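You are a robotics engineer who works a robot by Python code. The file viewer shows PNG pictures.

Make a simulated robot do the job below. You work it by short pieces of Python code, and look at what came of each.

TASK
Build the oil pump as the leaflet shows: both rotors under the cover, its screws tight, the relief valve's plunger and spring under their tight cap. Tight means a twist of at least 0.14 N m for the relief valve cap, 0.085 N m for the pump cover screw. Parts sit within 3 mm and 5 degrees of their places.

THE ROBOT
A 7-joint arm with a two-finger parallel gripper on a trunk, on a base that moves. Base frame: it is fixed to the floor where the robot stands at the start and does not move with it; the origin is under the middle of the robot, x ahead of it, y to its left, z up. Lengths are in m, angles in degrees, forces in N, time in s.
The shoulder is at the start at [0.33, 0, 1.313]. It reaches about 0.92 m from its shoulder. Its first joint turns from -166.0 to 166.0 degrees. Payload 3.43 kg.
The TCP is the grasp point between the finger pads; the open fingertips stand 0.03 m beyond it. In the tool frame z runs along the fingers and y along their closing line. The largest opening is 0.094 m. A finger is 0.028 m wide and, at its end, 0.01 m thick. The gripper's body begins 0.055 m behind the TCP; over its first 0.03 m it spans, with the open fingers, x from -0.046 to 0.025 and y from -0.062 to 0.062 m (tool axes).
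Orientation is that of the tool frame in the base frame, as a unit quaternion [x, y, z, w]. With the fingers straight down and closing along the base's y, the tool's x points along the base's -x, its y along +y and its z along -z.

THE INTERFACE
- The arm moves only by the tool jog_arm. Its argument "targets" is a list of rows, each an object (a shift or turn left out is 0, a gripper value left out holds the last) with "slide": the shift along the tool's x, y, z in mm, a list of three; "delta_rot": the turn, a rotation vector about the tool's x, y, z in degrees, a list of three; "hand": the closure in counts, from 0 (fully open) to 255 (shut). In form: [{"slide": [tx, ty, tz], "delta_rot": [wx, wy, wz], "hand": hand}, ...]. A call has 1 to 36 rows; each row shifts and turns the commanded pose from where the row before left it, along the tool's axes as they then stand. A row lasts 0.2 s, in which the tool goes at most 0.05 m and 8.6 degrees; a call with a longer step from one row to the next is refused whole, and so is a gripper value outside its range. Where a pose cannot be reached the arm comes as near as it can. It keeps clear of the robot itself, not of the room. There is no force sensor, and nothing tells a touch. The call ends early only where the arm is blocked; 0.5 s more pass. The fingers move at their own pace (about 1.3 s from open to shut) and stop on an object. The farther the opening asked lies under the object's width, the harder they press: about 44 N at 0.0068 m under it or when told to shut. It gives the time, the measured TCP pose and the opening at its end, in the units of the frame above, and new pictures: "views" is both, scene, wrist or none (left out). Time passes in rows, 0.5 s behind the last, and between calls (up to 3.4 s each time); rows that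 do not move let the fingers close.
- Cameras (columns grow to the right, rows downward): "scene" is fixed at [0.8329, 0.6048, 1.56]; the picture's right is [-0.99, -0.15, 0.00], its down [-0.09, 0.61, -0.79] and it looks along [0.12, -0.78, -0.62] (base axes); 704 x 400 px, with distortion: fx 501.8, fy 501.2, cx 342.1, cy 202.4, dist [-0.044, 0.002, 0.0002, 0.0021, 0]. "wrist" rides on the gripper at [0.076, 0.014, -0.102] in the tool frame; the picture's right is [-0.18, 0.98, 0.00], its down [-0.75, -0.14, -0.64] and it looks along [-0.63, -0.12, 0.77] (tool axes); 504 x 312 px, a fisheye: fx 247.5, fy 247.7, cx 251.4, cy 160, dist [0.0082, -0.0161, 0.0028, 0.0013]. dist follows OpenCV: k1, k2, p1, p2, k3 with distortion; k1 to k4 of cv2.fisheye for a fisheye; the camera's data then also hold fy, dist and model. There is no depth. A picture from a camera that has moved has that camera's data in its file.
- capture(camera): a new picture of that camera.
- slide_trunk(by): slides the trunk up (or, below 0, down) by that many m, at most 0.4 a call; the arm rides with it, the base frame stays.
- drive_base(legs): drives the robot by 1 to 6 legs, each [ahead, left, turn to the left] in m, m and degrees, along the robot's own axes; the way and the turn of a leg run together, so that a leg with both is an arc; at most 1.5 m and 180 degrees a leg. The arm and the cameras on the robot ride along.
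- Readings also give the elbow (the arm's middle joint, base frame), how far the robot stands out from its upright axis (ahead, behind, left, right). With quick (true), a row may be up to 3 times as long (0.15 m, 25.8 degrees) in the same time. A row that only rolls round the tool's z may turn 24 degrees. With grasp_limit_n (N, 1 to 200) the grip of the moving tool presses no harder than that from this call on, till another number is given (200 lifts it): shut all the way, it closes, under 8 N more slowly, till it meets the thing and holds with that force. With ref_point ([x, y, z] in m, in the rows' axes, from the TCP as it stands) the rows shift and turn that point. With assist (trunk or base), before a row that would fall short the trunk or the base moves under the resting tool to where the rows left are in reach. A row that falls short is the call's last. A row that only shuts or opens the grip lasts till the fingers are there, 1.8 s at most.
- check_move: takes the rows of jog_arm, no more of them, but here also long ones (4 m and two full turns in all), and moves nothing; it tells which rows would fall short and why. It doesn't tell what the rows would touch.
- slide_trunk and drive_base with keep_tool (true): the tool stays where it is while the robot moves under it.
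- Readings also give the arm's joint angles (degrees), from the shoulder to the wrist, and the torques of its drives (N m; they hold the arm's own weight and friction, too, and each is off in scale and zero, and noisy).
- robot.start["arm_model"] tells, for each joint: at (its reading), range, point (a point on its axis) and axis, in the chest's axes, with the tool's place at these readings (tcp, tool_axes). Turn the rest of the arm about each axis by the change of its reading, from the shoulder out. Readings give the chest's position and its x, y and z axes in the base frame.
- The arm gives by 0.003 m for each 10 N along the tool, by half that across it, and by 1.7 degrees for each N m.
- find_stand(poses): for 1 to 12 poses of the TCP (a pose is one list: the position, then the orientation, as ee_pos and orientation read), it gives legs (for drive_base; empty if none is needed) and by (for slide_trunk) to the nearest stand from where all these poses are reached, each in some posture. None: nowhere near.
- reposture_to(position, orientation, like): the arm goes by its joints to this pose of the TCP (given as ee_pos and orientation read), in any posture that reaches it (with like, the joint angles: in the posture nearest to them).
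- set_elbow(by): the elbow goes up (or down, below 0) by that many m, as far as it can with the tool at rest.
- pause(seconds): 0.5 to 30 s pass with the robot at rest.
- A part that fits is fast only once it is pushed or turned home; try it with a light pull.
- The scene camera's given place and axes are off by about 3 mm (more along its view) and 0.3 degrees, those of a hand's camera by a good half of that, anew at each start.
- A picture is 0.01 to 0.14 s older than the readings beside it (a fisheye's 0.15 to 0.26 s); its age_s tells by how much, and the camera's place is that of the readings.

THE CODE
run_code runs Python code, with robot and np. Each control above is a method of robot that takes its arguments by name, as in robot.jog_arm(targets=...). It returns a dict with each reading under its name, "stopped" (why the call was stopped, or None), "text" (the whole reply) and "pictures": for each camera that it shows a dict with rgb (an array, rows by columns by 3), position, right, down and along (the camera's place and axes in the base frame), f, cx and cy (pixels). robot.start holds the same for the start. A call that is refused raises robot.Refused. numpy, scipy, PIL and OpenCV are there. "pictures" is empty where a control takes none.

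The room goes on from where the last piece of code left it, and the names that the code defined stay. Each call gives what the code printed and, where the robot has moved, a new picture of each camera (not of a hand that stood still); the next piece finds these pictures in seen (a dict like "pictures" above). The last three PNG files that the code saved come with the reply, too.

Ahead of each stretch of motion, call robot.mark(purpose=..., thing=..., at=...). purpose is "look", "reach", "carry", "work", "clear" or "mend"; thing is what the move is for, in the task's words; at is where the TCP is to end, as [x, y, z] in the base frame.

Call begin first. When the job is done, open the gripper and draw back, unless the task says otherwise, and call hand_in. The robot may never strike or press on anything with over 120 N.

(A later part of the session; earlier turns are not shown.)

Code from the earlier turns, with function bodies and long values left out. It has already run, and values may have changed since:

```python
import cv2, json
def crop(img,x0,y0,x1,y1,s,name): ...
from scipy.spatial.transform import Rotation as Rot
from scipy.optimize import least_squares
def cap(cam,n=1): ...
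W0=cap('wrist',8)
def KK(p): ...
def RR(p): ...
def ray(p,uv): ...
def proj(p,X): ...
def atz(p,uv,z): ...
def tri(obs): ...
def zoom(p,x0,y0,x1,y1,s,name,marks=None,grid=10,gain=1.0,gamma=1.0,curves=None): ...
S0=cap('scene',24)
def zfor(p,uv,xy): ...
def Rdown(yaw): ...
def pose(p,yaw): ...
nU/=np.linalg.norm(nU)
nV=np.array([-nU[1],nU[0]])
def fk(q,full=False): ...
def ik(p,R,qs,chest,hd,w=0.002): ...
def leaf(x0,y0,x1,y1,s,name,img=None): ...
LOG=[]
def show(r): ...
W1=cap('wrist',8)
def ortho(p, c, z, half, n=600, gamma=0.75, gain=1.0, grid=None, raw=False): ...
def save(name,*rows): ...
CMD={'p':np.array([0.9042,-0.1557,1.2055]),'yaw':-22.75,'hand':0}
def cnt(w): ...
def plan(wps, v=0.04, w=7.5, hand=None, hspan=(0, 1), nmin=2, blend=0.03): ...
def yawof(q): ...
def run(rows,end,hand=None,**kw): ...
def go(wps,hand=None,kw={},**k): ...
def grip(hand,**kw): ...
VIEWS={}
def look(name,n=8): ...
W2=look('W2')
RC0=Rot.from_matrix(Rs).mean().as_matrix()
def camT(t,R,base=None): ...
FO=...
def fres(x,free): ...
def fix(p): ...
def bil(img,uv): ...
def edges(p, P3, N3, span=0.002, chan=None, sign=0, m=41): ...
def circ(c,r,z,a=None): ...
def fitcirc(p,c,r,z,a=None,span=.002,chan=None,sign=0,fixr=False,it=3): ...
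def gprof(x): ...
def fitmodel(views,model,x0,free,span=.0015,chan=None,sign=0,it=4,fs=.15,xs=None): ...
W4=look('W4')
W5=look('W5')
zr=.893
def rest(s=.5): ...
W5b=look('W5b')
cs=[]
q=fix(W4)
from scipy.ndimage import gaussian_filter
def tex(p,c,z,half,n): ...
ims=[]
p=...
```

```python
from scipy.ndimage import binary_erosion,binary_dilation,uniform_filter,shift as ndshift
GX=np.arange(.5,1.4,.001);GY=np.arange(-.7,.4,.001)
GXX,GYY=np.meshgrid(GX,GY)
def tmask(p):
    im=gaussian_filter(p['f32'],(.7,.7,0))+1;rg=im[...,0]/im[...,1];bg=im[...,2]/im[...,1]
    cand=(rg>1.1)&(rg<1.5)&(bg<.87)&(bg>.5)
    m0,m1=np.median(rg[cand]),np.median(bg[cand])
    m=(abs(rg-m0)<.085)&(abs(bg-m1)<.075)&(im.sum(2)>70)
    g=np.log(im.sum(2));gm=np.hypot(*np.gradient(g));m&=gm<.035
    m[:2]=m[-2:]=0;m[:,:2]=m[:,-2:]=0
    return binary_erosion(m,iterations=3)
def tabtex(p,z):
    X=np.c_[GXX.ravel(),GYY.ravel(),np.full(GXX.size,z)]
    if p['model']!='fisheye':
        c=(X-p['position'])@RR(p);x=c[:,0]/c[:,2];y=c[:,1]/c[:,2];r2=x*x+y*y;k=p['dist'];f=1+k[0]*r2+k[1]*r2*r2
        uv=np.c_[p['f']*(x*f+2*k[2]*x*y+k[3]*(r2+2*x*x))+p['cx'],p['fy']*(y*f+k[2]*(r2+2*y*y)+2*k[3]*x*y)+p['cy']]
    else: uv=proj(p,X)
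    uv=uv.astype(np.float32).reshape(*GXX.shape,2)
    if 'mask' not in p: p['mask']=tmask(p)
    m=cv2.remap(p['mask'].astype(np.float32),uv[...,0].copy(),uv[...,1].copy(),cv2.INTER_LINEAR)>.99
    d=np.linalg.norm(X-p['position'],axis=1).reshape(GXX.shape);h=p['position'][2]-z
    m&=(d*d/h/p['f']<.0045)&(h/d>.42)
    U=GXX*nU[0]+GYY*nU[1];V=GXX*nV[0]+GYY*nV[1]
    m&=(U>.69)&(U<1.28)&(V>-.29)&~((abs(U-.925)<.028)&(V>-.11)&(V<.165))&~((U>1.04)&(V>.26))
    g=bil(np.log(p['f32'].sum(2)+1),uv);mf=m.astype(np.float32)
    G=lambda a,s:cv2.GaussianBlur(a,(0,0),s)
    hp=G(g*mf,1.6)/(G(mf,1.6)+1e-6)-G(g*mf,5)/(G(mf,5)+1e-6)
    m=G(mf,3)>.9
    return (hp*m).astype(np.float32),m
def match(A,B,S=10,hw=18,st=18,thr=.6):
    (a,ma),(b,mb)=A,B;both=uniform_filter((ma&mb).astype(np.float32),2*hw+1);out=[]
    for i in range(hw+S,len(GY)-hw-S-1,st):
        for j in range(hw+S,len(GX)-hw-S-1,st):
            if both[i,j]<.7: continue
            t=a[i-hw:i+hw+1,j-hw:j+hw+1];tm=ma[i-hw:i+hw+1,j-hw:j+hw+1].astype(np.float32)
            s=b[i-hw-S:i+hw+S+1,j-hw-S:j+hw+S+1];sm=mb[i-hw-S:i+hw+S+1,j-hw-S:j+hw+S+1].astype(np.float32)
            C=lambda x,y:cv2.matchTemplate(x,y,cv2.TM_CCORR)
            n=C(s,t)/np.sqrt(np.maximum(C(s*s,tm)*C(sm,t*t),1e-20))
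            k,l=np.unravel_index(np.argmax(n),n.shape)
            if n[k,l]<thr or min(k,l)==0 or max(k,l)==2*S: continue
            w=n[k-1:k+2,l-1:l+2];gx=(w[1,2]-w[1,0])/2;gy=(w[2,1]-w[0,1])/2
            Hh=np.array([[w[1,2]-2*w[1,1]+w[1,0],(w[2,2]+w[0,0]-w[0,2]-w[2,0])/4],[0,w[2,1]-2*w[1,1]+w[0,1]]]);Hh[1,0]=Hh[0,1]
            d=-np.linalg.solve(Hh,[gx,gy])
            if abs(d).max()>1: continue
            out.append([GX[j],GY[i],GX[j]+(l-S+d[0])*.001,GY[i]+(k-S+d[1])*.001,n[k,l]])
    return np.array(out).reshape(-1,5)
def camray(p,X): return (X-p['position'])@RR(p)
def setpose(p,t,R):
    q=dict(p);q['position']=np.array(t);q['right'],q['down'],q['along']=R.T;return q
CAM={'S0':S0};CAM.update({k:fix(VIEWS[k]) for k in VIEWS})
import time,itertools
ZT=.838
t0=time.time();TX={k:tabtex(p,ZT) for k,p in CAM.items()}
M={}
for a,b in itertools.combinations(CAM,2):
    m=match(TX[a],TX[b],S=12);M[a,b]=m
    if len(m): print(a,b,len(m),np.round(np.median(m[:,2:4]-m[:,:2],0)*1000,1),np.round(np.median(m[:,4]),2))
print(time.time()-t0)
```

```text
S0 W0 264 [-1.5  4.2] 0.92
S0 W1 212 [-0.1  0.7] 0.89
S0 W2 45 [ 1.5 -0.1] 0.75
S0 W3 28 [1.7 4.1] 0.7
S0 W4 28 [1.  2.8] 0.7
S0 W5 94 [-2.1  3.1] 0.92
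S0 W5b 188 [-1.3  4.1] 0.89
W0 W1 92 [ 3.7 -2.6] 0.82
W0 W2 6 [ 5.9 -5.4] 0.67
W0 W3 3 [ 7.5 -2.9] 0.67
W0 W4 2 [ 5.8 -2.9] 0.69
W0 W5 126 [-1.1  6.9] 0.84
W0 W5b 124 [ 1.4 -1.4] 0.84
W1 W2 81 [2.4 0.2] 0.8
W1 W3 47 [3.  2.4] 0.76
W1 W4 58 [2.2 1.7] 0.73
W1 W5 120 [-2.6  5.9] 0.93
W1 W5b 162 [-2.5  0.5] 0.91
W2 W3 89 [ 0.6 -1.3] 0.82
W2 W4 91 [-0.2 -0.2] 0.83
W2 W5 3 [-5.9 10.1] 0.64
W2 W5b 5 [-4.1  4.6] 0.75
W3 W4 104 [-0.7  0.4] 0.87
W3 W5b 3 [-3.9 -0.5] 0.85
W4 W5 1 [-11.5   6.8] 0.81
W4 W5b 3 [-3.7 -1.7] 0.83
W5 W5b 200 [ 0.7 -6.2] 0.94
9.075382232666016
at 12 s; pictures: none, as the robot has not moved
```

```python
PAIRS={}
def addpairs(a,b,S=10,thr=.65):
    m=match(TX[a],TX[b],S=S,thr=thr)
    if len(m)>=4:
        z=TXZ.get(a,ZT);zb=TXZ.get(b,ZT)
        ca=camray(TXC[a],np.c_[m[:,:2],np.full(len(m),z)]);cb=camray(TXC[b],np.c_[m[:,2:4],np.full(len(m),zb)])
        PAIRS[a,b]=(ca,cb,m[:,4])
    return len(m)
TXZ={k:ZT for k in CAM};TXC=dict(CAM)
for a,b in itertools.combinations(CAM,2): addpairs(a,b,12)
STALE={'W2','W3','W5','W1'}
FO=FO[:2]+[(.0513,[(203.7,109.8),(214.7,145),(291.4,95),(294.8,133)])]
FOr=[(w,ray(camT([0,0,0],np.eye(3)),uv)) for w,uv in FO]
BA={'g':np.array([.838,0,0,0,.0747,.0147,.03,.013]),'v':{}}
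def mount(g): return np.array([g[4],g[5],-.0975]),Rot.from_rotvec(g[1:4]).as_matrix()@RC0
def vpose(k,g,d):
    if k=='S0': return S0['position']+d[:3],Rot.from_rotvec(d[3:]).as_matrix()@RR(S0)
    c=VIEWS[k]['cmd'];t,Rm=mount(g);R=Rot.from_rotvec(d[3:]).as_matrix()@Rdown(c['yaw']).as_matrix()
    return c['p']+d[:3]+R@t,R@Rm
def ba(names=None,freeg=True,verbose=True):
    allk=list(CAM);names=names or allk
    for k in allk: BA['v'].setdefault(k,np.zeros(6))
    prs={k:v for k,v in PAIRS.items() if k[0] in names or k[1] in names}
    used=set(sum(prs,()))|set(names)
    def unpack(x):
        g=x[:8] if freeg else BA['g'];D=dict(BA['v'])
        for i,k in enumerate(names): D[k]=x[8+6*i:14+6*i]
        return g,D
    def res(x,det=False):
        g,D=unpack(x);Pz={k:vpose(k,g,D[k]) for k in used};e=[];dd={}
        for (a,b),(ca,cb,n) in prs.items():
            def hit(k,c):
                t,R=Pz[k];d=c@R.T;return t[:2]+d[:,:2]*((g[0]-t[2])/d[:,2])[:,None]
            r=(hit(a,ca)-hit(b,cb))*1000;dd[a,b]=r
            sg=.25+2.5*(1-n)+(.2 if 'S0' in (a,b) else 0);r=r/sg[:,None]
            nr=np.linalg.norm(r,axis=1)[:,None]+1e-9;e.append((r/nr*np.sqrt(np.log1p(nr**2))).ravel()*.7)
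        for k in names:
            st,sr=(.004,.3) if k=='S0' else ((.008,1.) if k in STALE else (.0008,.2))
            e.append(D[k][:3]/st);e.append(np.degrees(D[k][3:])/sr)
        e.append(np.degrees(g[1:4])/.25);t,Rm=mount(g)
        for w,c in FOr:
            d=c@Rm.T;X=t[:2]+d[:,:2]*((g[6]-t[2])/d[:,2])[:,None];h=w/2-.0001;hw=g[7]
            e.append((X-np.array([[hw,-h],[-hw,-h],[hw,h],[-hw,h]])).ravel()/.0004)
        if not freeg: e.append((x[:8]-BA['g'])*1e3)
        return dd if det else np.concatenate(e)
    x0=np.concatenate([BA['g']]+[BA['v'][k] for k in names])
    s=least_squares(res,x0,x_scale=.001,max_nfev=40);g,D=unpack(s.x);BA['g']=np.array(g);BA['v']=D
    cov=np.linalg.inv(s.jac.T@s.jac);sd=np.sqrt(np.diag(cov))
    for k in allk: CAM[k]=setpose(CAM[k],*vpose(k,g,D[k]))
    if verbose:
        if freeg: print('table',round(g[0],4),'mount rot',np.round(np.degrees(g[1:4]),2),'t',np.round(g[4:]*1000,2),'sd',np.round(sd[:8]*1000,2))
        for i,k in enumerate(names): print(' ',k,'dev mm',np.round(D[k][:3]*1000,2),'deg',np.round(np.degrees(D[k][3:]),2),'sd',np.round(sd[8+6*i:11+6*i]*1000,2))
        dd=res(s.x,True);print('  median resid',np.round(np.median(np.linalg.norm(np.vstack(list(dd.values())),axis=1)),3),'n',sum(len(v) for v in dd.values()))
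ba()
def retex(k):
    TXZ[k]=BA['g'][0];TXC[k]=CAM[k];TX[k]=tabtex(CAM[k],TXZ[k])
for k in CAM: retex(k)
PAIRS={}
for a,b in itertools.combinations(CAM,2): addpairs(a,b,3)
ba()
```

```text
table 0.8352 mount rot [-0.11 -0.13 -0.27] t [75.39 14.06 29.95 13.23] sd [0.71 1.75 1.95 1.85 0.36 0.32 0.42 0.12]
  S0 dev mm [ 1.05 -0.55 -2.52] deg [ 0.19 -0.15 -0.12] sd [1.33 1.21 1.09]
  W0 dev mm [-0.16 -0.59  0.03] deg [ 0.05 -0.07 -0.04] sd [0.67 0.66 0.6 ]
  W1 dev mm [-0.71  1.85 -0.36] deg [ 0.01 -0.12  0.04] sd [0.69 0.57 0.55]
  W2 dev mm [-1.41  0.36  3.13] deg [-0.12  0.16  0.06] sd [0.68 0.67 0.54]
  W3 dev mm [-1.14  0.37 -0.55] deg [-0.16 -0.01  0.01] sd [0.64 0.67 0.56]
  W4 dev mm [-0.68 -0.02  0.06] deg [-0.18  0.03  0.04] sd [0.63 0.65 0.55]
  W5 dev mm [ 3.63 -5.07  0.39] deg [-0.13 -0.13  0.74] sd [0.5  0.5  0.48]
  W5b dev mm [ 0.79  0.66 -0.02] deg [ 0.25 -0.16  0.  ] sd [0.49 0.49 0.48]
  median resid 0.299 n 2107
table 0.8353 mount rot [-0.11 -0.15 -0.28] t [75.43 14.04 29.92 13.23] sd [0.71 1.75 1.92 1.84 0.36 0.32 0.42 0.12]
  S0 dev mm [ 1.22 -0.56 -2.87] deg [ 0.17 -0.14 -0.12] sd [1.32 1.2  1.05]
  W0 dev mm [-0.11 -0.57  0.04] deg [ 0.04 -0.04 -0.04] sd [0.67 0.66 0.6 ]
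  W1 dev mm [-0.7   1.79 -0.29] deg [ 0.02 -0.1   0.05] sd [0.67 0.55 0.55]
  W2 dev mm [-1.5   0.14  3.14] deg [-0.07  0.11  0.09] sd [0.67 0.67 0.53]
  W3 dev mm [-1.13  0.28 -0.54] deg [-0.13 -0.05  0.03] sd [0.63 0.66 0.55]
  W4 dev mm [-0.66 -0.03  0.05] deg [-0.17  0.    0.06] sd [0.63 0.65 0.55]
  W5 dev mm [ 3.55 -5.06  0.39] deg [-0.14 -0.14  0.75] sd [0.49 0.49 0.47]
  W5b dev mm [0.72 0.65 0.  ] deg [ 0.25 -0.16  0.01] sd [0.49 0.49 0.47]
  median resid 0.293 n 2377
at 12 s; pictures: none, as the robot has not moved
```

```python
ZT=BA['g'][0]
xo,e=fitmodel([CAM['W2'],CAM['W3']],gprof,[1.0465,-.2755,.857,-83,.0205,.023,.0086],range(7),span=.002,chan=(-1,0,1),sign=1);print(xo,e)
for k in ('W2','W3','W4'):
    print(k,fitmodel([CAM[k]],gprof,xo,[0,1,3],chan=(-1,0,1),sign=1))
    print('  bottom',fitcirc(CAM[k],xo,.026,ZT+.0008,a=np.arange(125,225,4),span=.002,chan=(1,1,1),sign=1)[:3])
    print('  top',fitcirc(CAM[k],xo,.026,xo[2]-.0008,a=np.arange(125,225,4),span=.001,chan=(1,1,1),sign=-1)[:3])
print('scene',fitcirc(CAM['S0'],xo,.026,xo[2],span=.003,chan=(-1,0,1),sign=-1)[:3])
# pump holes over several views
def holefit(keys,x0,span=.0018,free=(0,1,2,3),a=None,chan=(1,1,1),sign=1):
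    return fitmodel([CAM[k] for k in keys],lambda x:circ(x,x[3],x[2],a),x0,free,span=span,chan=chan,sign=sign)
for nm,x0 in [('hL',[.928,.002,.887,.0034]),('hR',[.897,-.069,.887,.0034]),('shaft',[.9115,-.0365,.875,.0066])]:
    print(nm,holefit(['S0','W0','W5','W5b'],x0,span=.0025),holefit(['S0','W5b'],x0,span=.0025),holefit(['W0','W5b'],x0,span=.0025))
S5=cap('scene',12);S5=setpose(S5,CAM['S0']['position'],RR(CAM['S0']))
def toolpts(X,k):
    t,Rm=mount(BA['g']);R=RR(CAM[k])@Rm.T;return CAM[k]['position']+(np.array(X)-t)@R.T
mk=toolpts([[sx*.014,sy,.03] for sx in (-1,1) for sy in (.0257,.0357,-.0257)],'W5b')
a=zoom(S5,310,205,380,265,10,None,gamma=.7,marks=proj(S5,mk))
mk=toolpts([[sx*.014,sy,.03] for sx in (-1,1) for sy in (.047,.057,-.047)],'W0')
b=zoom(CAM['S0'],530,165,600,255,10,None,gamma=.7,marks=proj(CAM['S0'],mk))
save('a.png',a,b)
```

```text
[  1.0459  -0.2752   0.857  -82.3584   0.0204   0.023    0.0085] 0.29621730061345236
W2 (array([  1.0459,  -0.2752,   0.857 , -82.592 ,   0.0204,   0.023 ,   0.0085]), np.float64(0.2849939672860618))
  bottom (array([ 1.0455, -0.2752]), np.float64(0.0259125303289934), np.float64(0.08346380010235133))
  top (array([ 1.0455, -0.2752]), np.float64(0.025789817583708026), np.float64(0.1021390126270394))
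W3 (array([  1.0459,  -0.2752,   0.857 , -82.2565,   0.0204,   0.023 ,   0.0085]), np.float64(0.2902110067030065))
  bottom (array([ 1.0458, -0.2751]), np.float64(0.026111339689394872), np.float64(0.07728598304878112))
  top (array([ 1.0458, -0.2751]), np.float64(0.0260480973879497), np.float64(0.06721515676777132))
W4 (array([  1.0459,  -0.275 ,   0.857 , -82.9209,   0.0204,   0.023 ,   0.0085]), np.float64(0.3235761569789737))
  bottom (array([ 1.0462, -0.2751]), np.float64(0.026452292420491113), np.float64(0.10504112420449754))
  top (array([ 1.0456, -0.2751]), np.float64(0.02579827919843208), np.float64(0.04920783442021251))
scene (array([ 1.0455, -0.2745]), np.float64(0.02591058700765229), np.float64(0.7617895405745475))
hL (array([0.9288, 0.0031, 0.887 , 0.0034]), np.float64(0.22108514259437956)) (array([0.9288, 0.0032, 0.8871, 0.0034]), np.float64(0.14464803161847056)) (array([0.9291, 0.0033, 0.8861, 0.0034]), np.float64(0.23239046086270498))
hR (array([ 0.8977, -0.0684,  0.8872,  0.0033]), np.float64(0.1654512139564613)) (array([ 0.8978, -0.0683,  0.8873,  0.0034]), np.float64(0.1138046687674963)) (array([ 0.8979, -0.0684,  0.8869,  0.0034]), np.float64(0.18692201602642544))
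shaft (array([ 0.9122, -0.0353,  0.8746,  0.0065]), np.float64(0.1973665313932711)) (array([ 0.9122, -0.0353,  0.8744,  0.0065]), np.float64(0.18323135955759667)) (array([ 0.9121, -0.0352,  0.875 ,  0.0065]), np.float64(0.21523148812965506))
at 12 s; pictures: a.png
```

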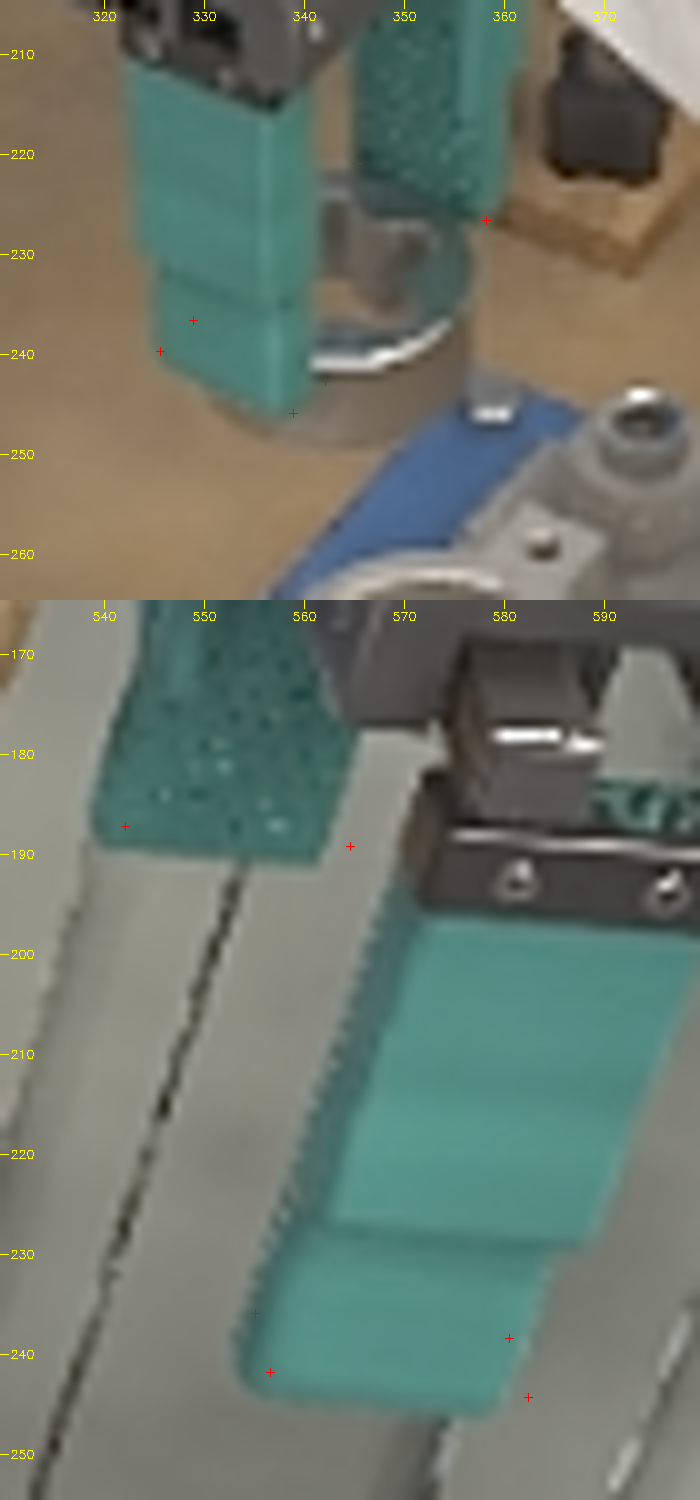

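```python
HL=np.array([.9288,.0031]);HR=np.array([.8977,-.0684]);PC=(HL+HR)/2;ZR=.8871;AXD=(HR-HL)/np.linalg.norm(HR-HL);PANG=np.degrees(np.arctan2(AXD[1],AXD[0]));print(PC,PANG)
_plan0=plan
def go(wps,hand=None,kw={},settle=2,**k):
    rows,end=_plan0(wps,hand=hand,**k);return run(rows+[{}]*settle,end,hand,**kw)
def loc(name,refs=None,n=8):
    p=look(name,n);BA['v'][name]=np.zeros(6);CAM[name]=setpose(p,*vpose(name,BA['g'],np.zeros(6)));retex(name)
    ks=refs or [k for k in CAM if k!=name]
    ns={k:addpairs(k,name,4) for k in ks}
    ba([name],freeg=False);return CAM[name]
p=CAM['W5b']
x5,e=fitmodel([p],gprof,np.r_[CMD['p']+[.002,0,-.0302],-113.2,xo[4:]],[0,1,2,3],span=.002);print(x5,e)
x5[2]=p['position'][2]-.1277
x5,e=fitmodel([p],gprof,x5,[0,1,3]);print(x5,e)
print('bottom',fitcirc(p,x5,.026,x5[2]-.0217+.0008,a=np.arange(100,200,4),span=.002,fixr=True)[:3])
d=np.r_[PC-x5[:2],ZR+.004-(x5[2]-.0217)];print(d)
tg=CMD['p']+d
go([(tg+[0,0,.03],-25.8),(tg,-25.8)],v=.025,blend=.02)
p=loc('W6')
x6,e=fitmodel([p],gprof,np.r_[PC,p['position'][2]-.1277,-113.5,xo[4:]],[0,1,3]);print(x6,e)
print('bottom',fitcirc(p,x6,.026,x6[2]-.0217+.0008,a=np.arange(100,200,4),span=.001,fixr=True)[:3])
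zoom(p,160,30,340,180,7,'a.png',gamma=.7,curves=[proj(p,circ(PC,.032,ZR)[0]),proj(p,circ(PC,.0263,ZR)[0]),proj(p,circ(HL,.0034,ZR)[0][::4]),proj(p,circ(HR,.0034,ZR)[0][::4])])
```

```text
[ 0.9133 -0.0326] -113.5073556190454
[   0.9361   -0.056     0.965  -112.8437    0.0204    0.023     0.0085] 0.2507650774573793
[   0.9362   -0.0561    0.9648 -112.9147    0.0204    0.023     0.0085] 0.2719228682299917
bottom (array([ 0.9362, -0.0559]), 0.026, np.float64(0.08927319467606429))
[-0.023   0.0235 -0.052 ]
t 13.6 stopped None cmd [ 0.91   -0.0319  0.943 ] -25.8 err mm [-0.1  1.2 -0.2] yaw -25.43 tilt [0.1  0.45] w 0.0513 
   q [-99.0, 75.5, 106.6, 115.1, -69.4, -81.8, -17.0] tq [0.38, 16.77, -8.18, 2.07, -1.1, -0.06, 0.09] chest [0.571, -0.129, 1.3126]
W6 cam in cmd tool [  77.57   13.6  -102.62] along [-0.63   -0.1109  0.7686] right [-0.1778  0.9841 -0.0039]
  W6 dev mm [-1.23  1.28 -0.23] deg [ 0.24 -0.17  0.31] sd [0.11 0.12 0.05]
  median resid 0.257 n 545
[   0.9113   -0.0319    0.9126 -112.9628    0.0204    0.023     0.0085] 0.2787800988567328
bottom (array([ 0.911 , -0.0312]), 0.026, np.float64(0.12550525620410105))
at 14 s; pictures: scene, wrist, a.png
```

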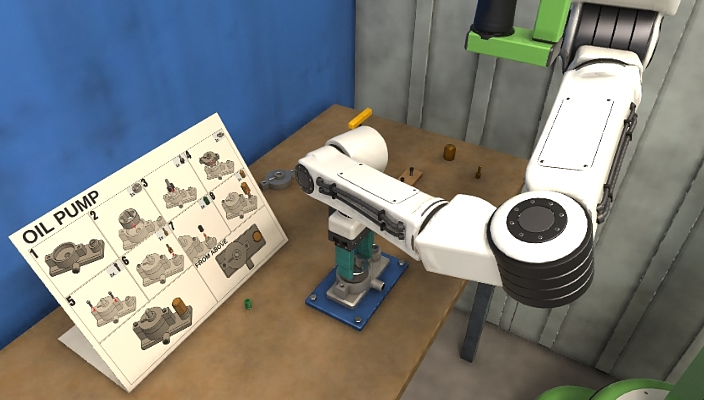

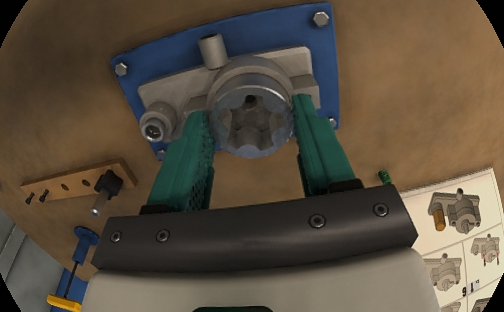

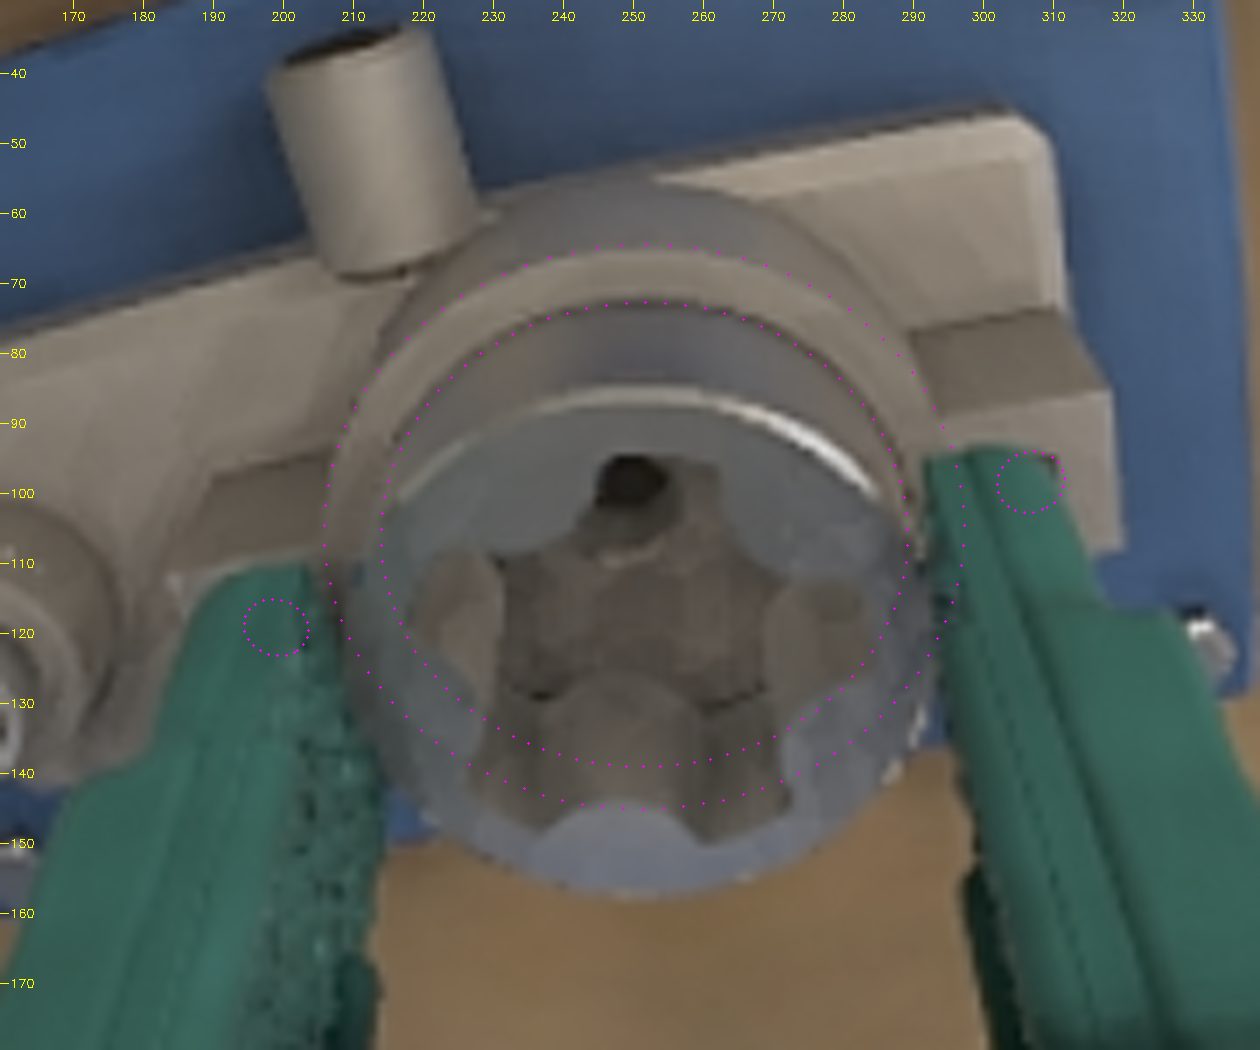

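```python
def seg(a,b,z,n=8):
    a=np.array(a,float);b=np.array(b,float);t=np.linspace(0,1,n)[:,None];P2=a+t*(b-a);d=(b-a)/np.linalg.norm(b-a)
    return np.c_[P2,np.full(n,z)],np.tile([d[1],-d[0],0],(n,1))
def place(parts,x):
    R=Rot.from_euler('z',x[3],degrees=True).as_matrix()
    P3=np.vstack([p for p,n in parts]);N=np.vstack([n for p,n in parts])
    return P3@R.T+np.array(x[:3]),N@R.T
# body frame: +x to the valve, +y away from the robot
def body5(x,vi):
    Ro,ew,el=x[4:7]
    ps=[circ((0,0),Ro,0,np.r_[np.arange(-150,-25,5),np.arange(110,160,5),np.arange(25,50,5)]),circ((.039,0),.0034,0,np.arange(0,360,20)),circ((-.039,0),.0034,0,np.arange(0,360,20))]
    for s in(-1,1):
        ps+=[seg((s*.033,ew),(s*.046,ew),0),seg((s*.033,-ew),(s*.046,-ew),0),seg((s*el,-.007),(s*el,.007),0)]
    return place(ps,x)
xb,e=fitmodel([CAM['W5b'],CAM['W5']],body5,[*PC,ZR,PANG,.032,.009,.048],[0,1,3,4,5,6],span=.0015);print(xb,e)
def body6(x):
    Ro,ew,el=x[4:7]
    ps=[circ((0,0),Ro,0,np.arange(-150,-25,5)),seg((-.033,-ew),(-.046,-ew),0),seg((.033,-ew),(.046,-ew),0),seg((-el,-.007),(-el,.007),0,14)]
    return place(ps,x)
print(fitmodel([CAM['W6']],body6,xb,[0,1],span=.0012));print(fitmodel([CAM['W6']],body6,xb,[0,1,2,3],span=.0012))
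for k in ('W5','W5b','W6'):
    print(k,holefit([k],[.8805,-.103,.896,.0064],span=.003,free=(0,1,3)))
print(holefit(['W5','W5b','W6'],[.8815,-.104,.894,.0064],span=.003))
zoom(CAM['W6'],130,40,330,160,7,'a.png',gamma=.7,curves=[proj(CAM['W6'],body5(xb,0)[0])])
```

```text
[   0.9134   -0.0329    0.8871 -113.4179    0.032     0.009     0.048 ] 0.1861628767583653
(array([   0.9135,   -0.033 ,    0.8871, -113.4179,    0.032 ,    0.009 ,    0.048 ]), np.float64(0.15651337806856697))
(array([   0.9135,   -0.033 ,    0.8871, -113.5247,    0.032 ,    0.009 ,    0.048 ]), np.float64(0.13889092762915098))
W5 (array([ 0.8821, -0.1012,  0.896 ,  0.0062]), np.float64(0.19974591789163637))
W5b (array([ 0.882 , -0.1009,  0.896 ,  0.0063]), np.float64(0.18983701199130465))
W6 (array([ 0.8808, -0.0986,  0.896 ,  0.006 ]), np.float64(0.16372374813440696))
(array([ 0.8825, -0.1044,  0.8886,  0.0064]), np.float64(0.21130502192786027))
at 14 s; pictures: a.png
```

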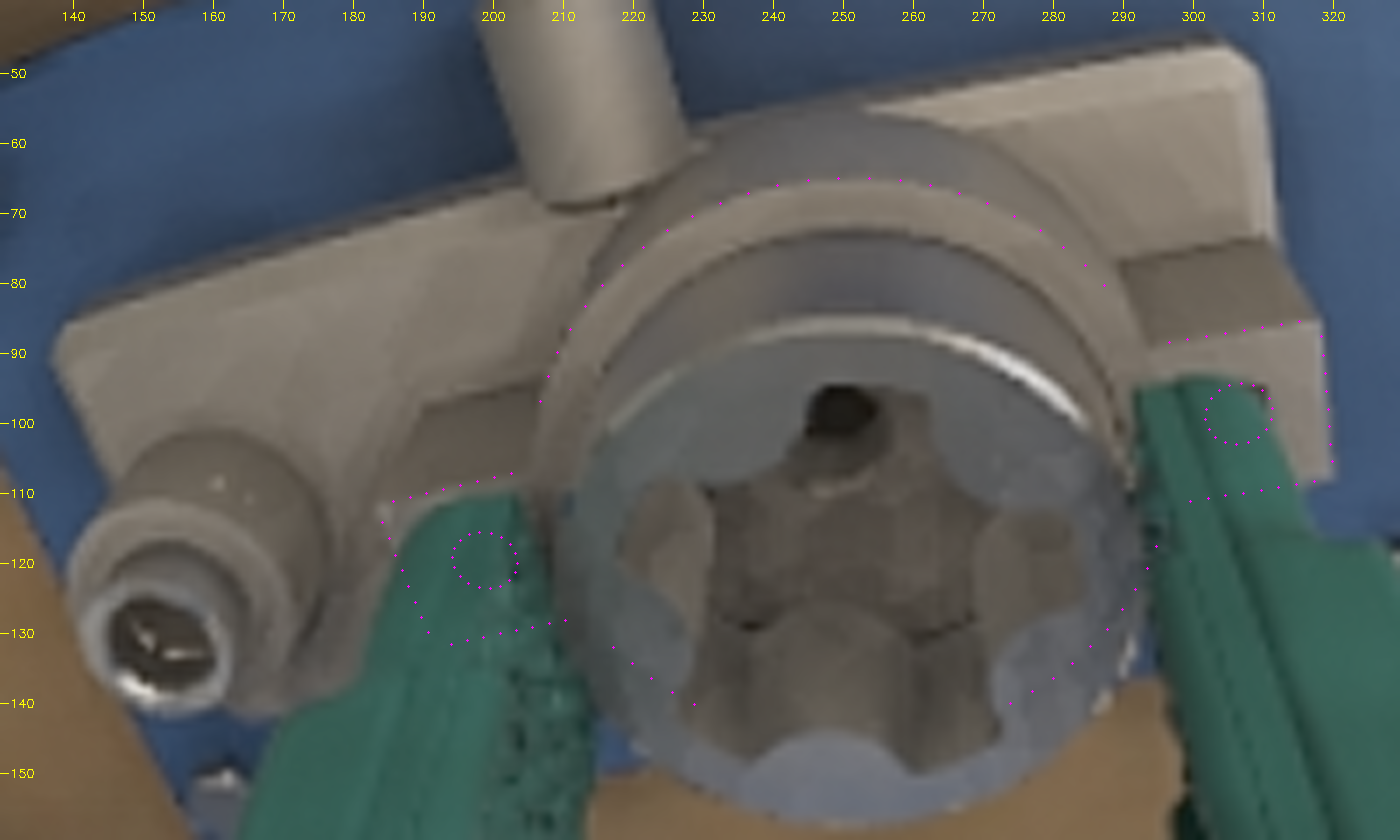

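```python
PC=np.array([.9135,-.0330]);PANG=-113.5;AXD=np.array([np.cos(np.radians(PANG)),np.sin(np.radians(PANG))]);HL=PC-.039*AXD;HR=PC+.039*AXD;VC=PC+.078*AXD
go([(CMD['p']+[.0023,-.0014,-.003],-26.2)])
p=loc('W7',['W5b','W6','S0','W0'])
def chk_rotor(p):
    x6,e=fitmodel([p],gprof,np.r_[PC,p['position'][2]-.1277,-113.5,xo[4:]],[0,1,3]);print('rotor',x6[:4],e)
    print('bottom',fitcirc(p,x6,.026,x6[2]-.0217+.0008,a=np.arange(100,200,4),span=.001,fixr=True)[:3])
    print('body',fitmodel([p],body6,xb,[0,1],span=.0012))
chk_rotor(p)
zoom(p,160,30,340,180,7,'a.png',gamma=.7)
```

```text
t 14.5 stopped None cmd [ 0.9123 -0.0333  0.94  ] -26.2 err mm [-0.8  0.1  1.1] yaw -26.02 tilt [0.05 0.22] w 0.0513 
   q [-98.5, 75.3, 106.8, 114.6, -69.2, -81.6, -16.6] tq [0.33, 16.92, -7.9, 2.41, -0.98, 0.03, 0.07] chest [0.571, -0.1291, 1.3126]
W7 cam in cmd tool [  77.69   14.71 -102.52] along [-0.6313 -0.1114  0.7676] right [-0.1805  0.9835 -0.0057]
  W7 dev mm [-1.34  0.99 -0.31] deg [ 0.22 -0.17  0.22] sd [0.07 0.08 0.03]
  median resid 0.243 n 641
rotor [   0.9135   -0.0336    0.9095 -113.579 ] 0.2619947446909266
bottom (array([ 0.9133, -0.0338]), 0.026, np.float64(0.1742769891450932))
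body (array([   0.9135,   -0.0328,    0.8871, -113.4179,    0.032 ,    0.009 ,    0.048 ]), np.float64(0.19209886552174707))
at 15 s; pictures: scene, wrist, a.png
```

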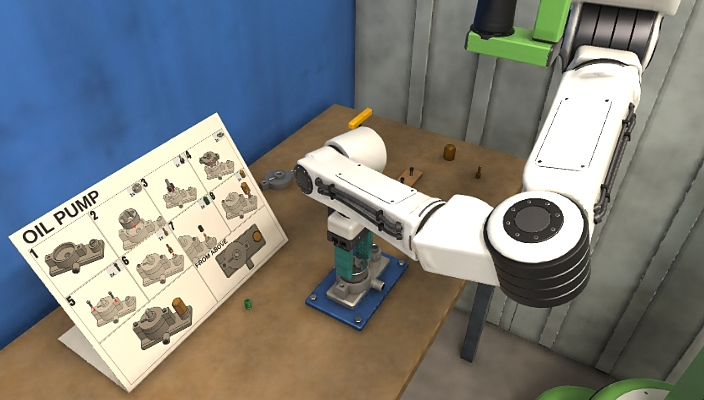

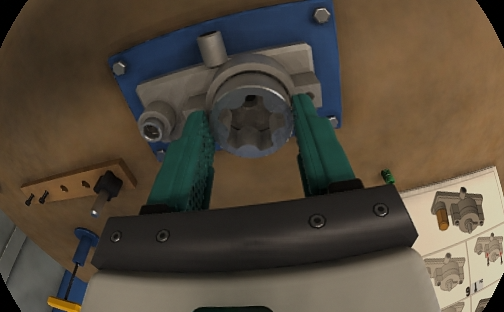

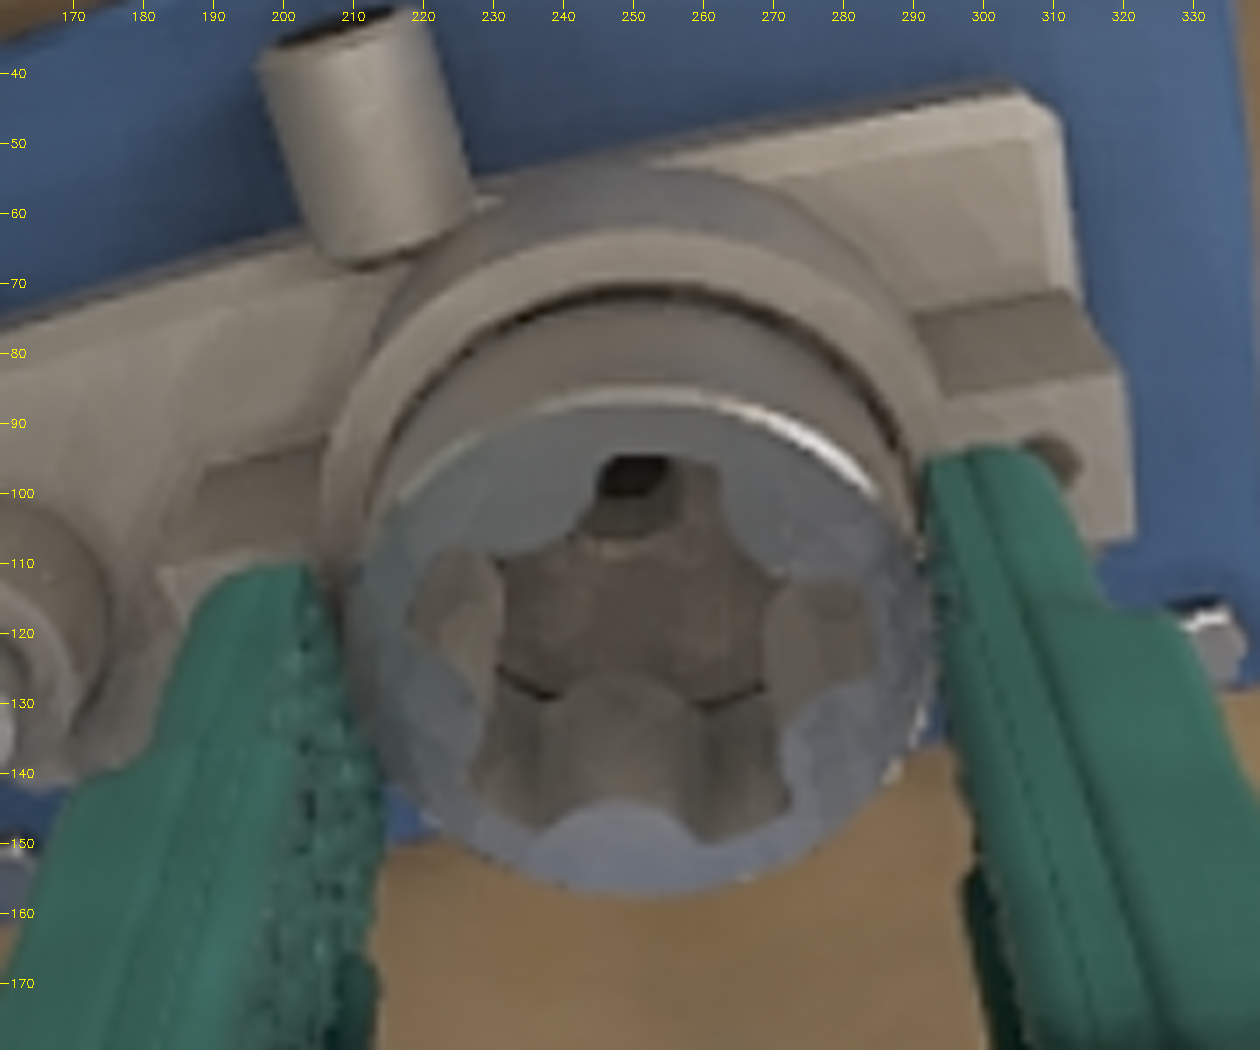

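```python
a=CMD['p']+[.0001,.0006,-.0005]
go([(a,-26.2),(a+[0,0,-.0135],-26.2)],v=.004,blend=.001)
p=loc('W8',['W5b','W6','S0','W0'])
chk_rotor(p)
print(fitmodel([p],gprof,np.r_[PC,p['position'][2]-.1277,-113.5,xo[4:]],[0,1,2,3]))
zoom(p,160,30,340,180,7,'a.png',gamma=.7)
```

```text
t 16.4 stopped None cmd [ 0.9124 -0.0327  0.926 ] -26.2 err mm [-0.7  2.2  1.7] yaw -26.02 tilt [0. 0.] w 0.0513 
   q [-98.4, 74.6, 108.3, 113.3, -68.4, -80.1, -15.9] tq [-0.13, 15.24, -6.97, 1.77, -0.77, 0.21, 0.08] chest [0.5705, -0.1289, 1.3122]
W8 cam in cmd tool [  77.15   15.65 -104.82] along [-0.631  -0.1159  0.767 ] right [-0.1802  0.9836  0.0003]
  W8 dev mm [-1.24  1.22  1.29] deg [ 0.05 -0.09  0.21] sd [0.08 0.09 0.04]
  median resid 0.249 n 566
rotor [   0.9136   -0.0329    0.897  -113.5342] 0.251597632270687
bottom (array([ 0.9133, -0.032 ]), 0.026, np.float64(0.28541008304179893))
body (array([   0.9135,   -0.033 ,    0.8871, -113.4179,    0.032 ,    0.009 ,    0.048 ]), np.float64(0.24935757939349268))
(array([   0.9138,   -0.033 ,    0.8967, -113.5074,    0.0204,    0.023 ,    0.0085]), np.float64(0.22906602722906827))
at 16 s; pictures: scene, wrist, a.png
```

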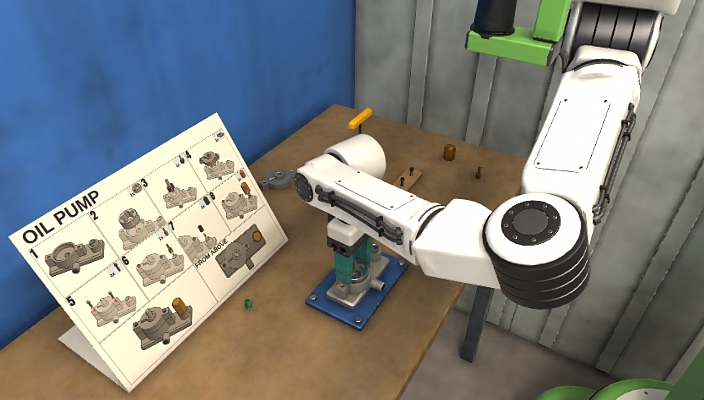

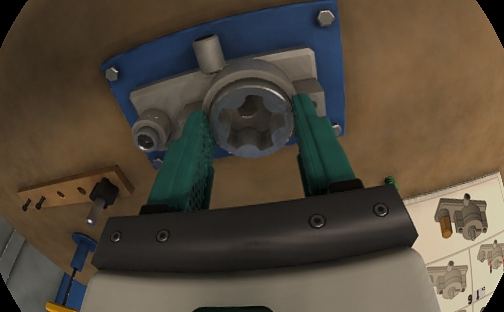

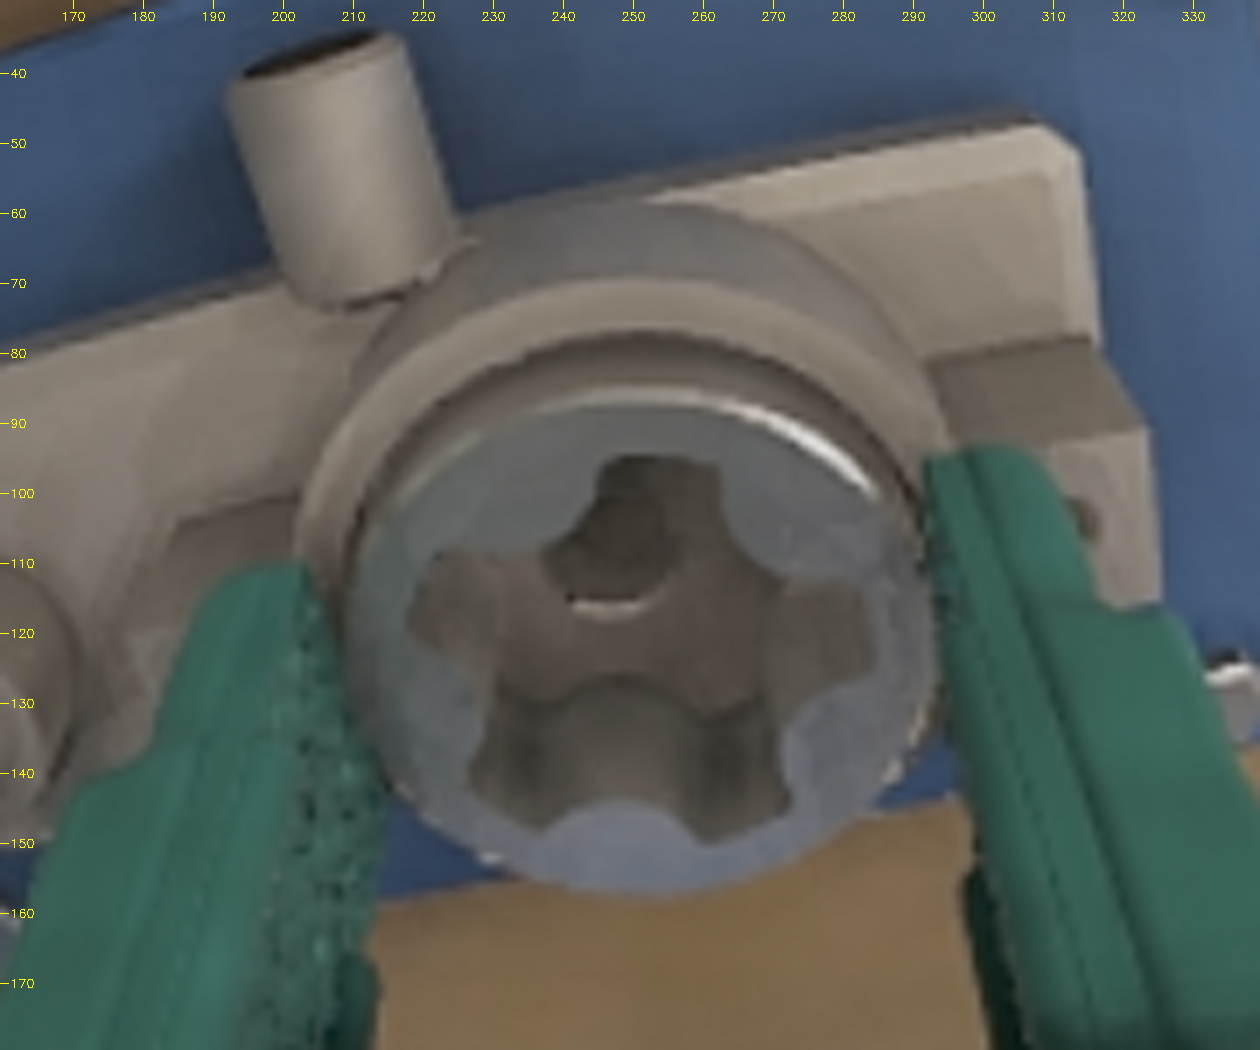

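```python
print(tri([(CAM['S0'],(371.2,199.7)),(CAM['W1'],(209.6,58.6)),(CAM['W5b'],(105.6,155.5)),(CAM['W6'],(94.2,212.5))]))
ks=['W5b','W6','W1']
save('a.png',[ortho(CAM[k],(.901,-.236),.8675,.03,n=480,gamma=.5) for k in ks],[ortho(CAM[k],(.901,-.236),.901,.03,n=480,gamma=.6) for k in ks])
save('b.png',[zoom(CAM['W5b'],90,105,150,175,9,None,gamma=.5),zoom(CAM['W6'],75,160,135,230,9,None,gamma=.5)])
```

```text
(array([ 0.9013, -0.2332,  0.9014]), [array([0.19, 0.35]), array([ 0.19, -0.04]), array([-0.86,  1.26]), array([ 0.55, -0.47])])
at 16 s; pictures: a.png, b.png
```

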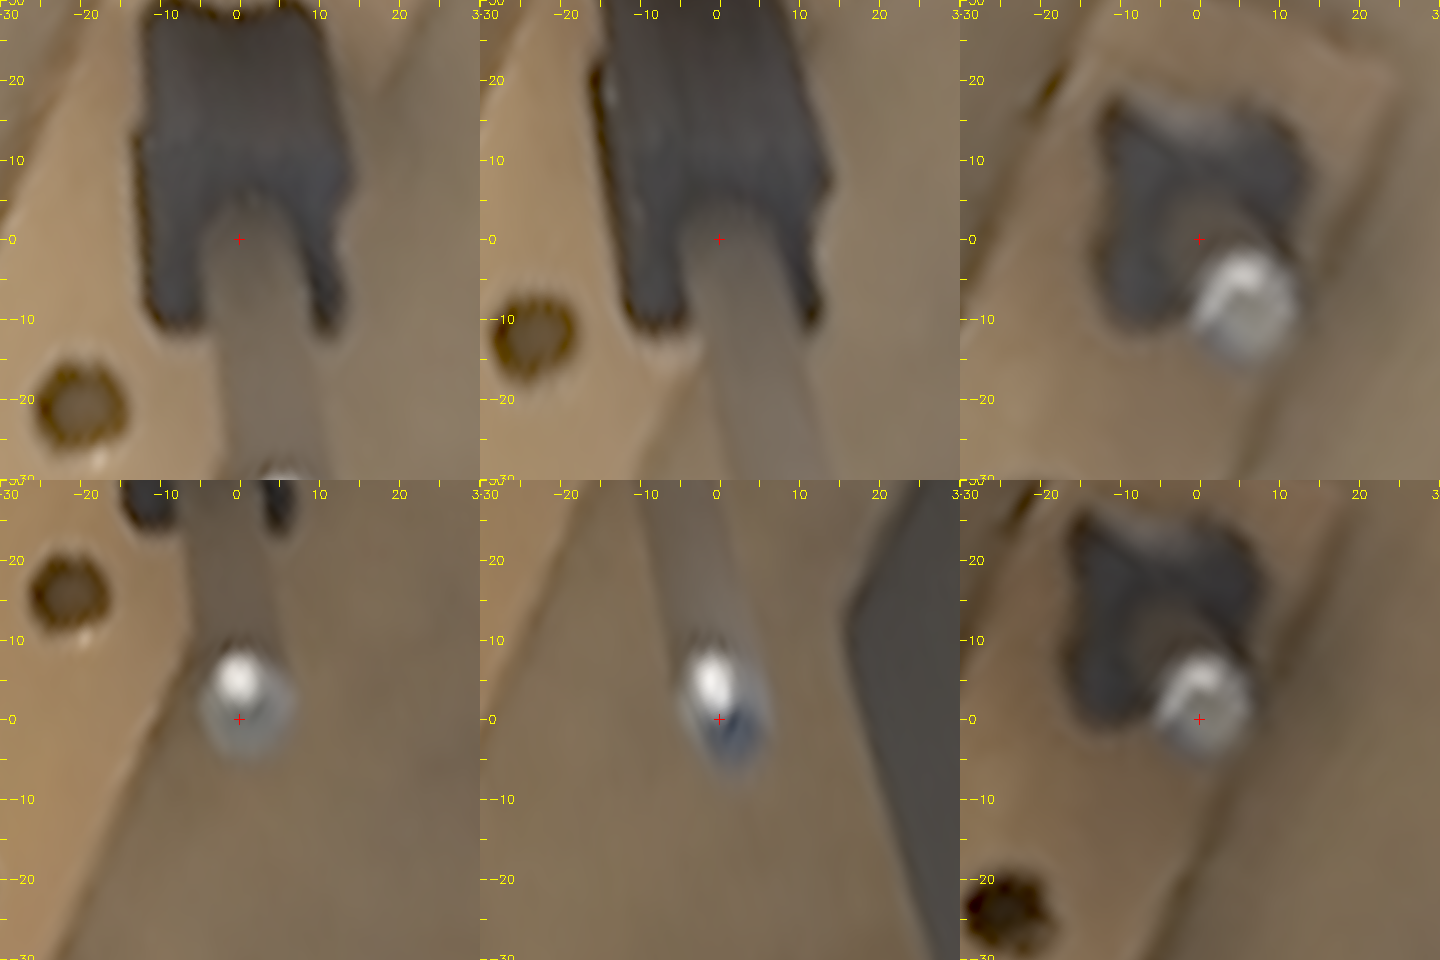

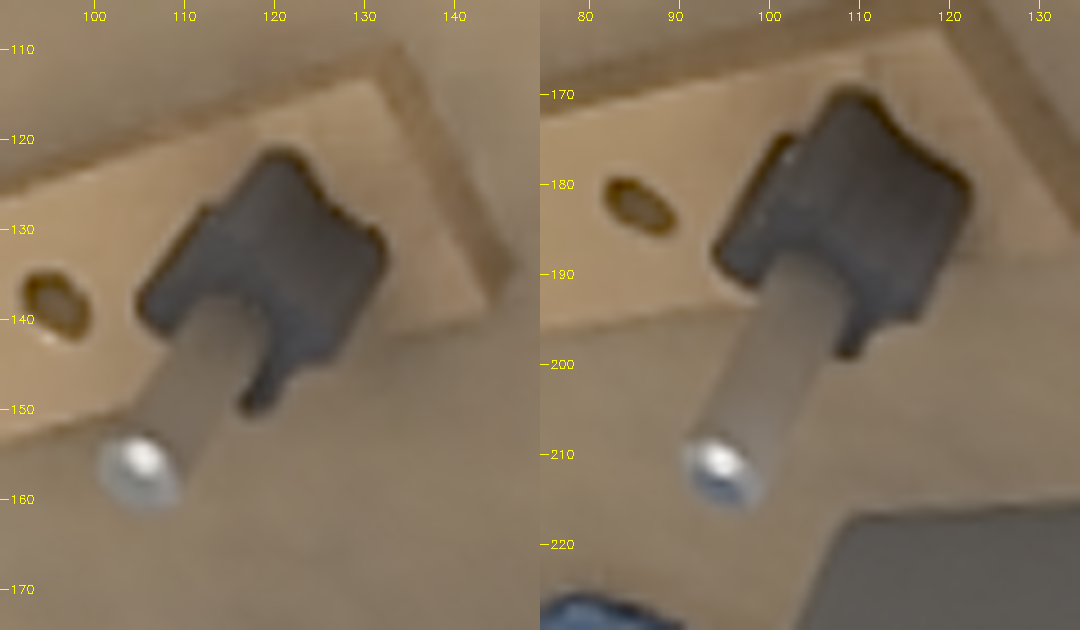

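```python
robot.mark(purpose='clear',thing='outer rotor',at=[.9124,-.0327,.965])
grip(cnt(.062))
robot.mark(purpose='reach',thing='inner rotor',at=[.9015,-.2345,.912])
go([(CMD['p']+[0,0,.045],-26.2),([.9015,-.2345,.975],-3),([.9015,-.2345,.945],-3)],hand=cnt(.034),hspan=(.3,1),blend=.03)
p=loc('W9',['W5b','W6','S0','W0','W1','W3'])
S9=setpose(cap('scene',8),CAM['S0']['position'],RR(CAM['S0']))
zoom(p,190,30,320,160,8,'a.png',gamma=.5)
zoom(S9,320,235,395,310,12,'b.png',gamma=.8)
```

```text
t 17.2 stopped None cmd [ 0.9124 -0.0327  0.926 ] -26.2 err mm [-0.5  1.7  1. ] yaw -26.01 tilt [-0.14 -0.09] w 0.0621 
   q [-98.5, 74.5, 108.3, 113.1, -68.4, -80.0, -15.8] tq [0.27, 16.16, -7.44, 2.07, -0.81, -0.02, 0.0] chest [0.5706, -0.129, 1.3121]
t 19.4 stopped None cmd [ 0.9015 -0.2345  0.945 ] -3.0 err mm [1.  1.7 1.6] yaw -2.98 tilt [0. 0.] w 0.0341 
   q [-69.4, 65.5, 100.1, 116.7, -63.7, -92.6, -68.6] tq [-0.35, 15.39, -6.97, 2.92, -0.93, 0.13, 0.12] chest [0.5705, -0.129, 1.3118]
W9 cam in cmd tool [  75.94   16.05 -103.8 ] along [-0.6312 -0.1173  0.7667] right [-0.1831  0.9831 -0.0003]
  W9 dev mm [-0.51  0.44  0.25] deg [ 0.1   0.03 -0.03] sd [0.17 0.17 0.12]
  median resid 0.403 n 329
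at 19 s; pictures: scene, wrist, a.png, b.png
```

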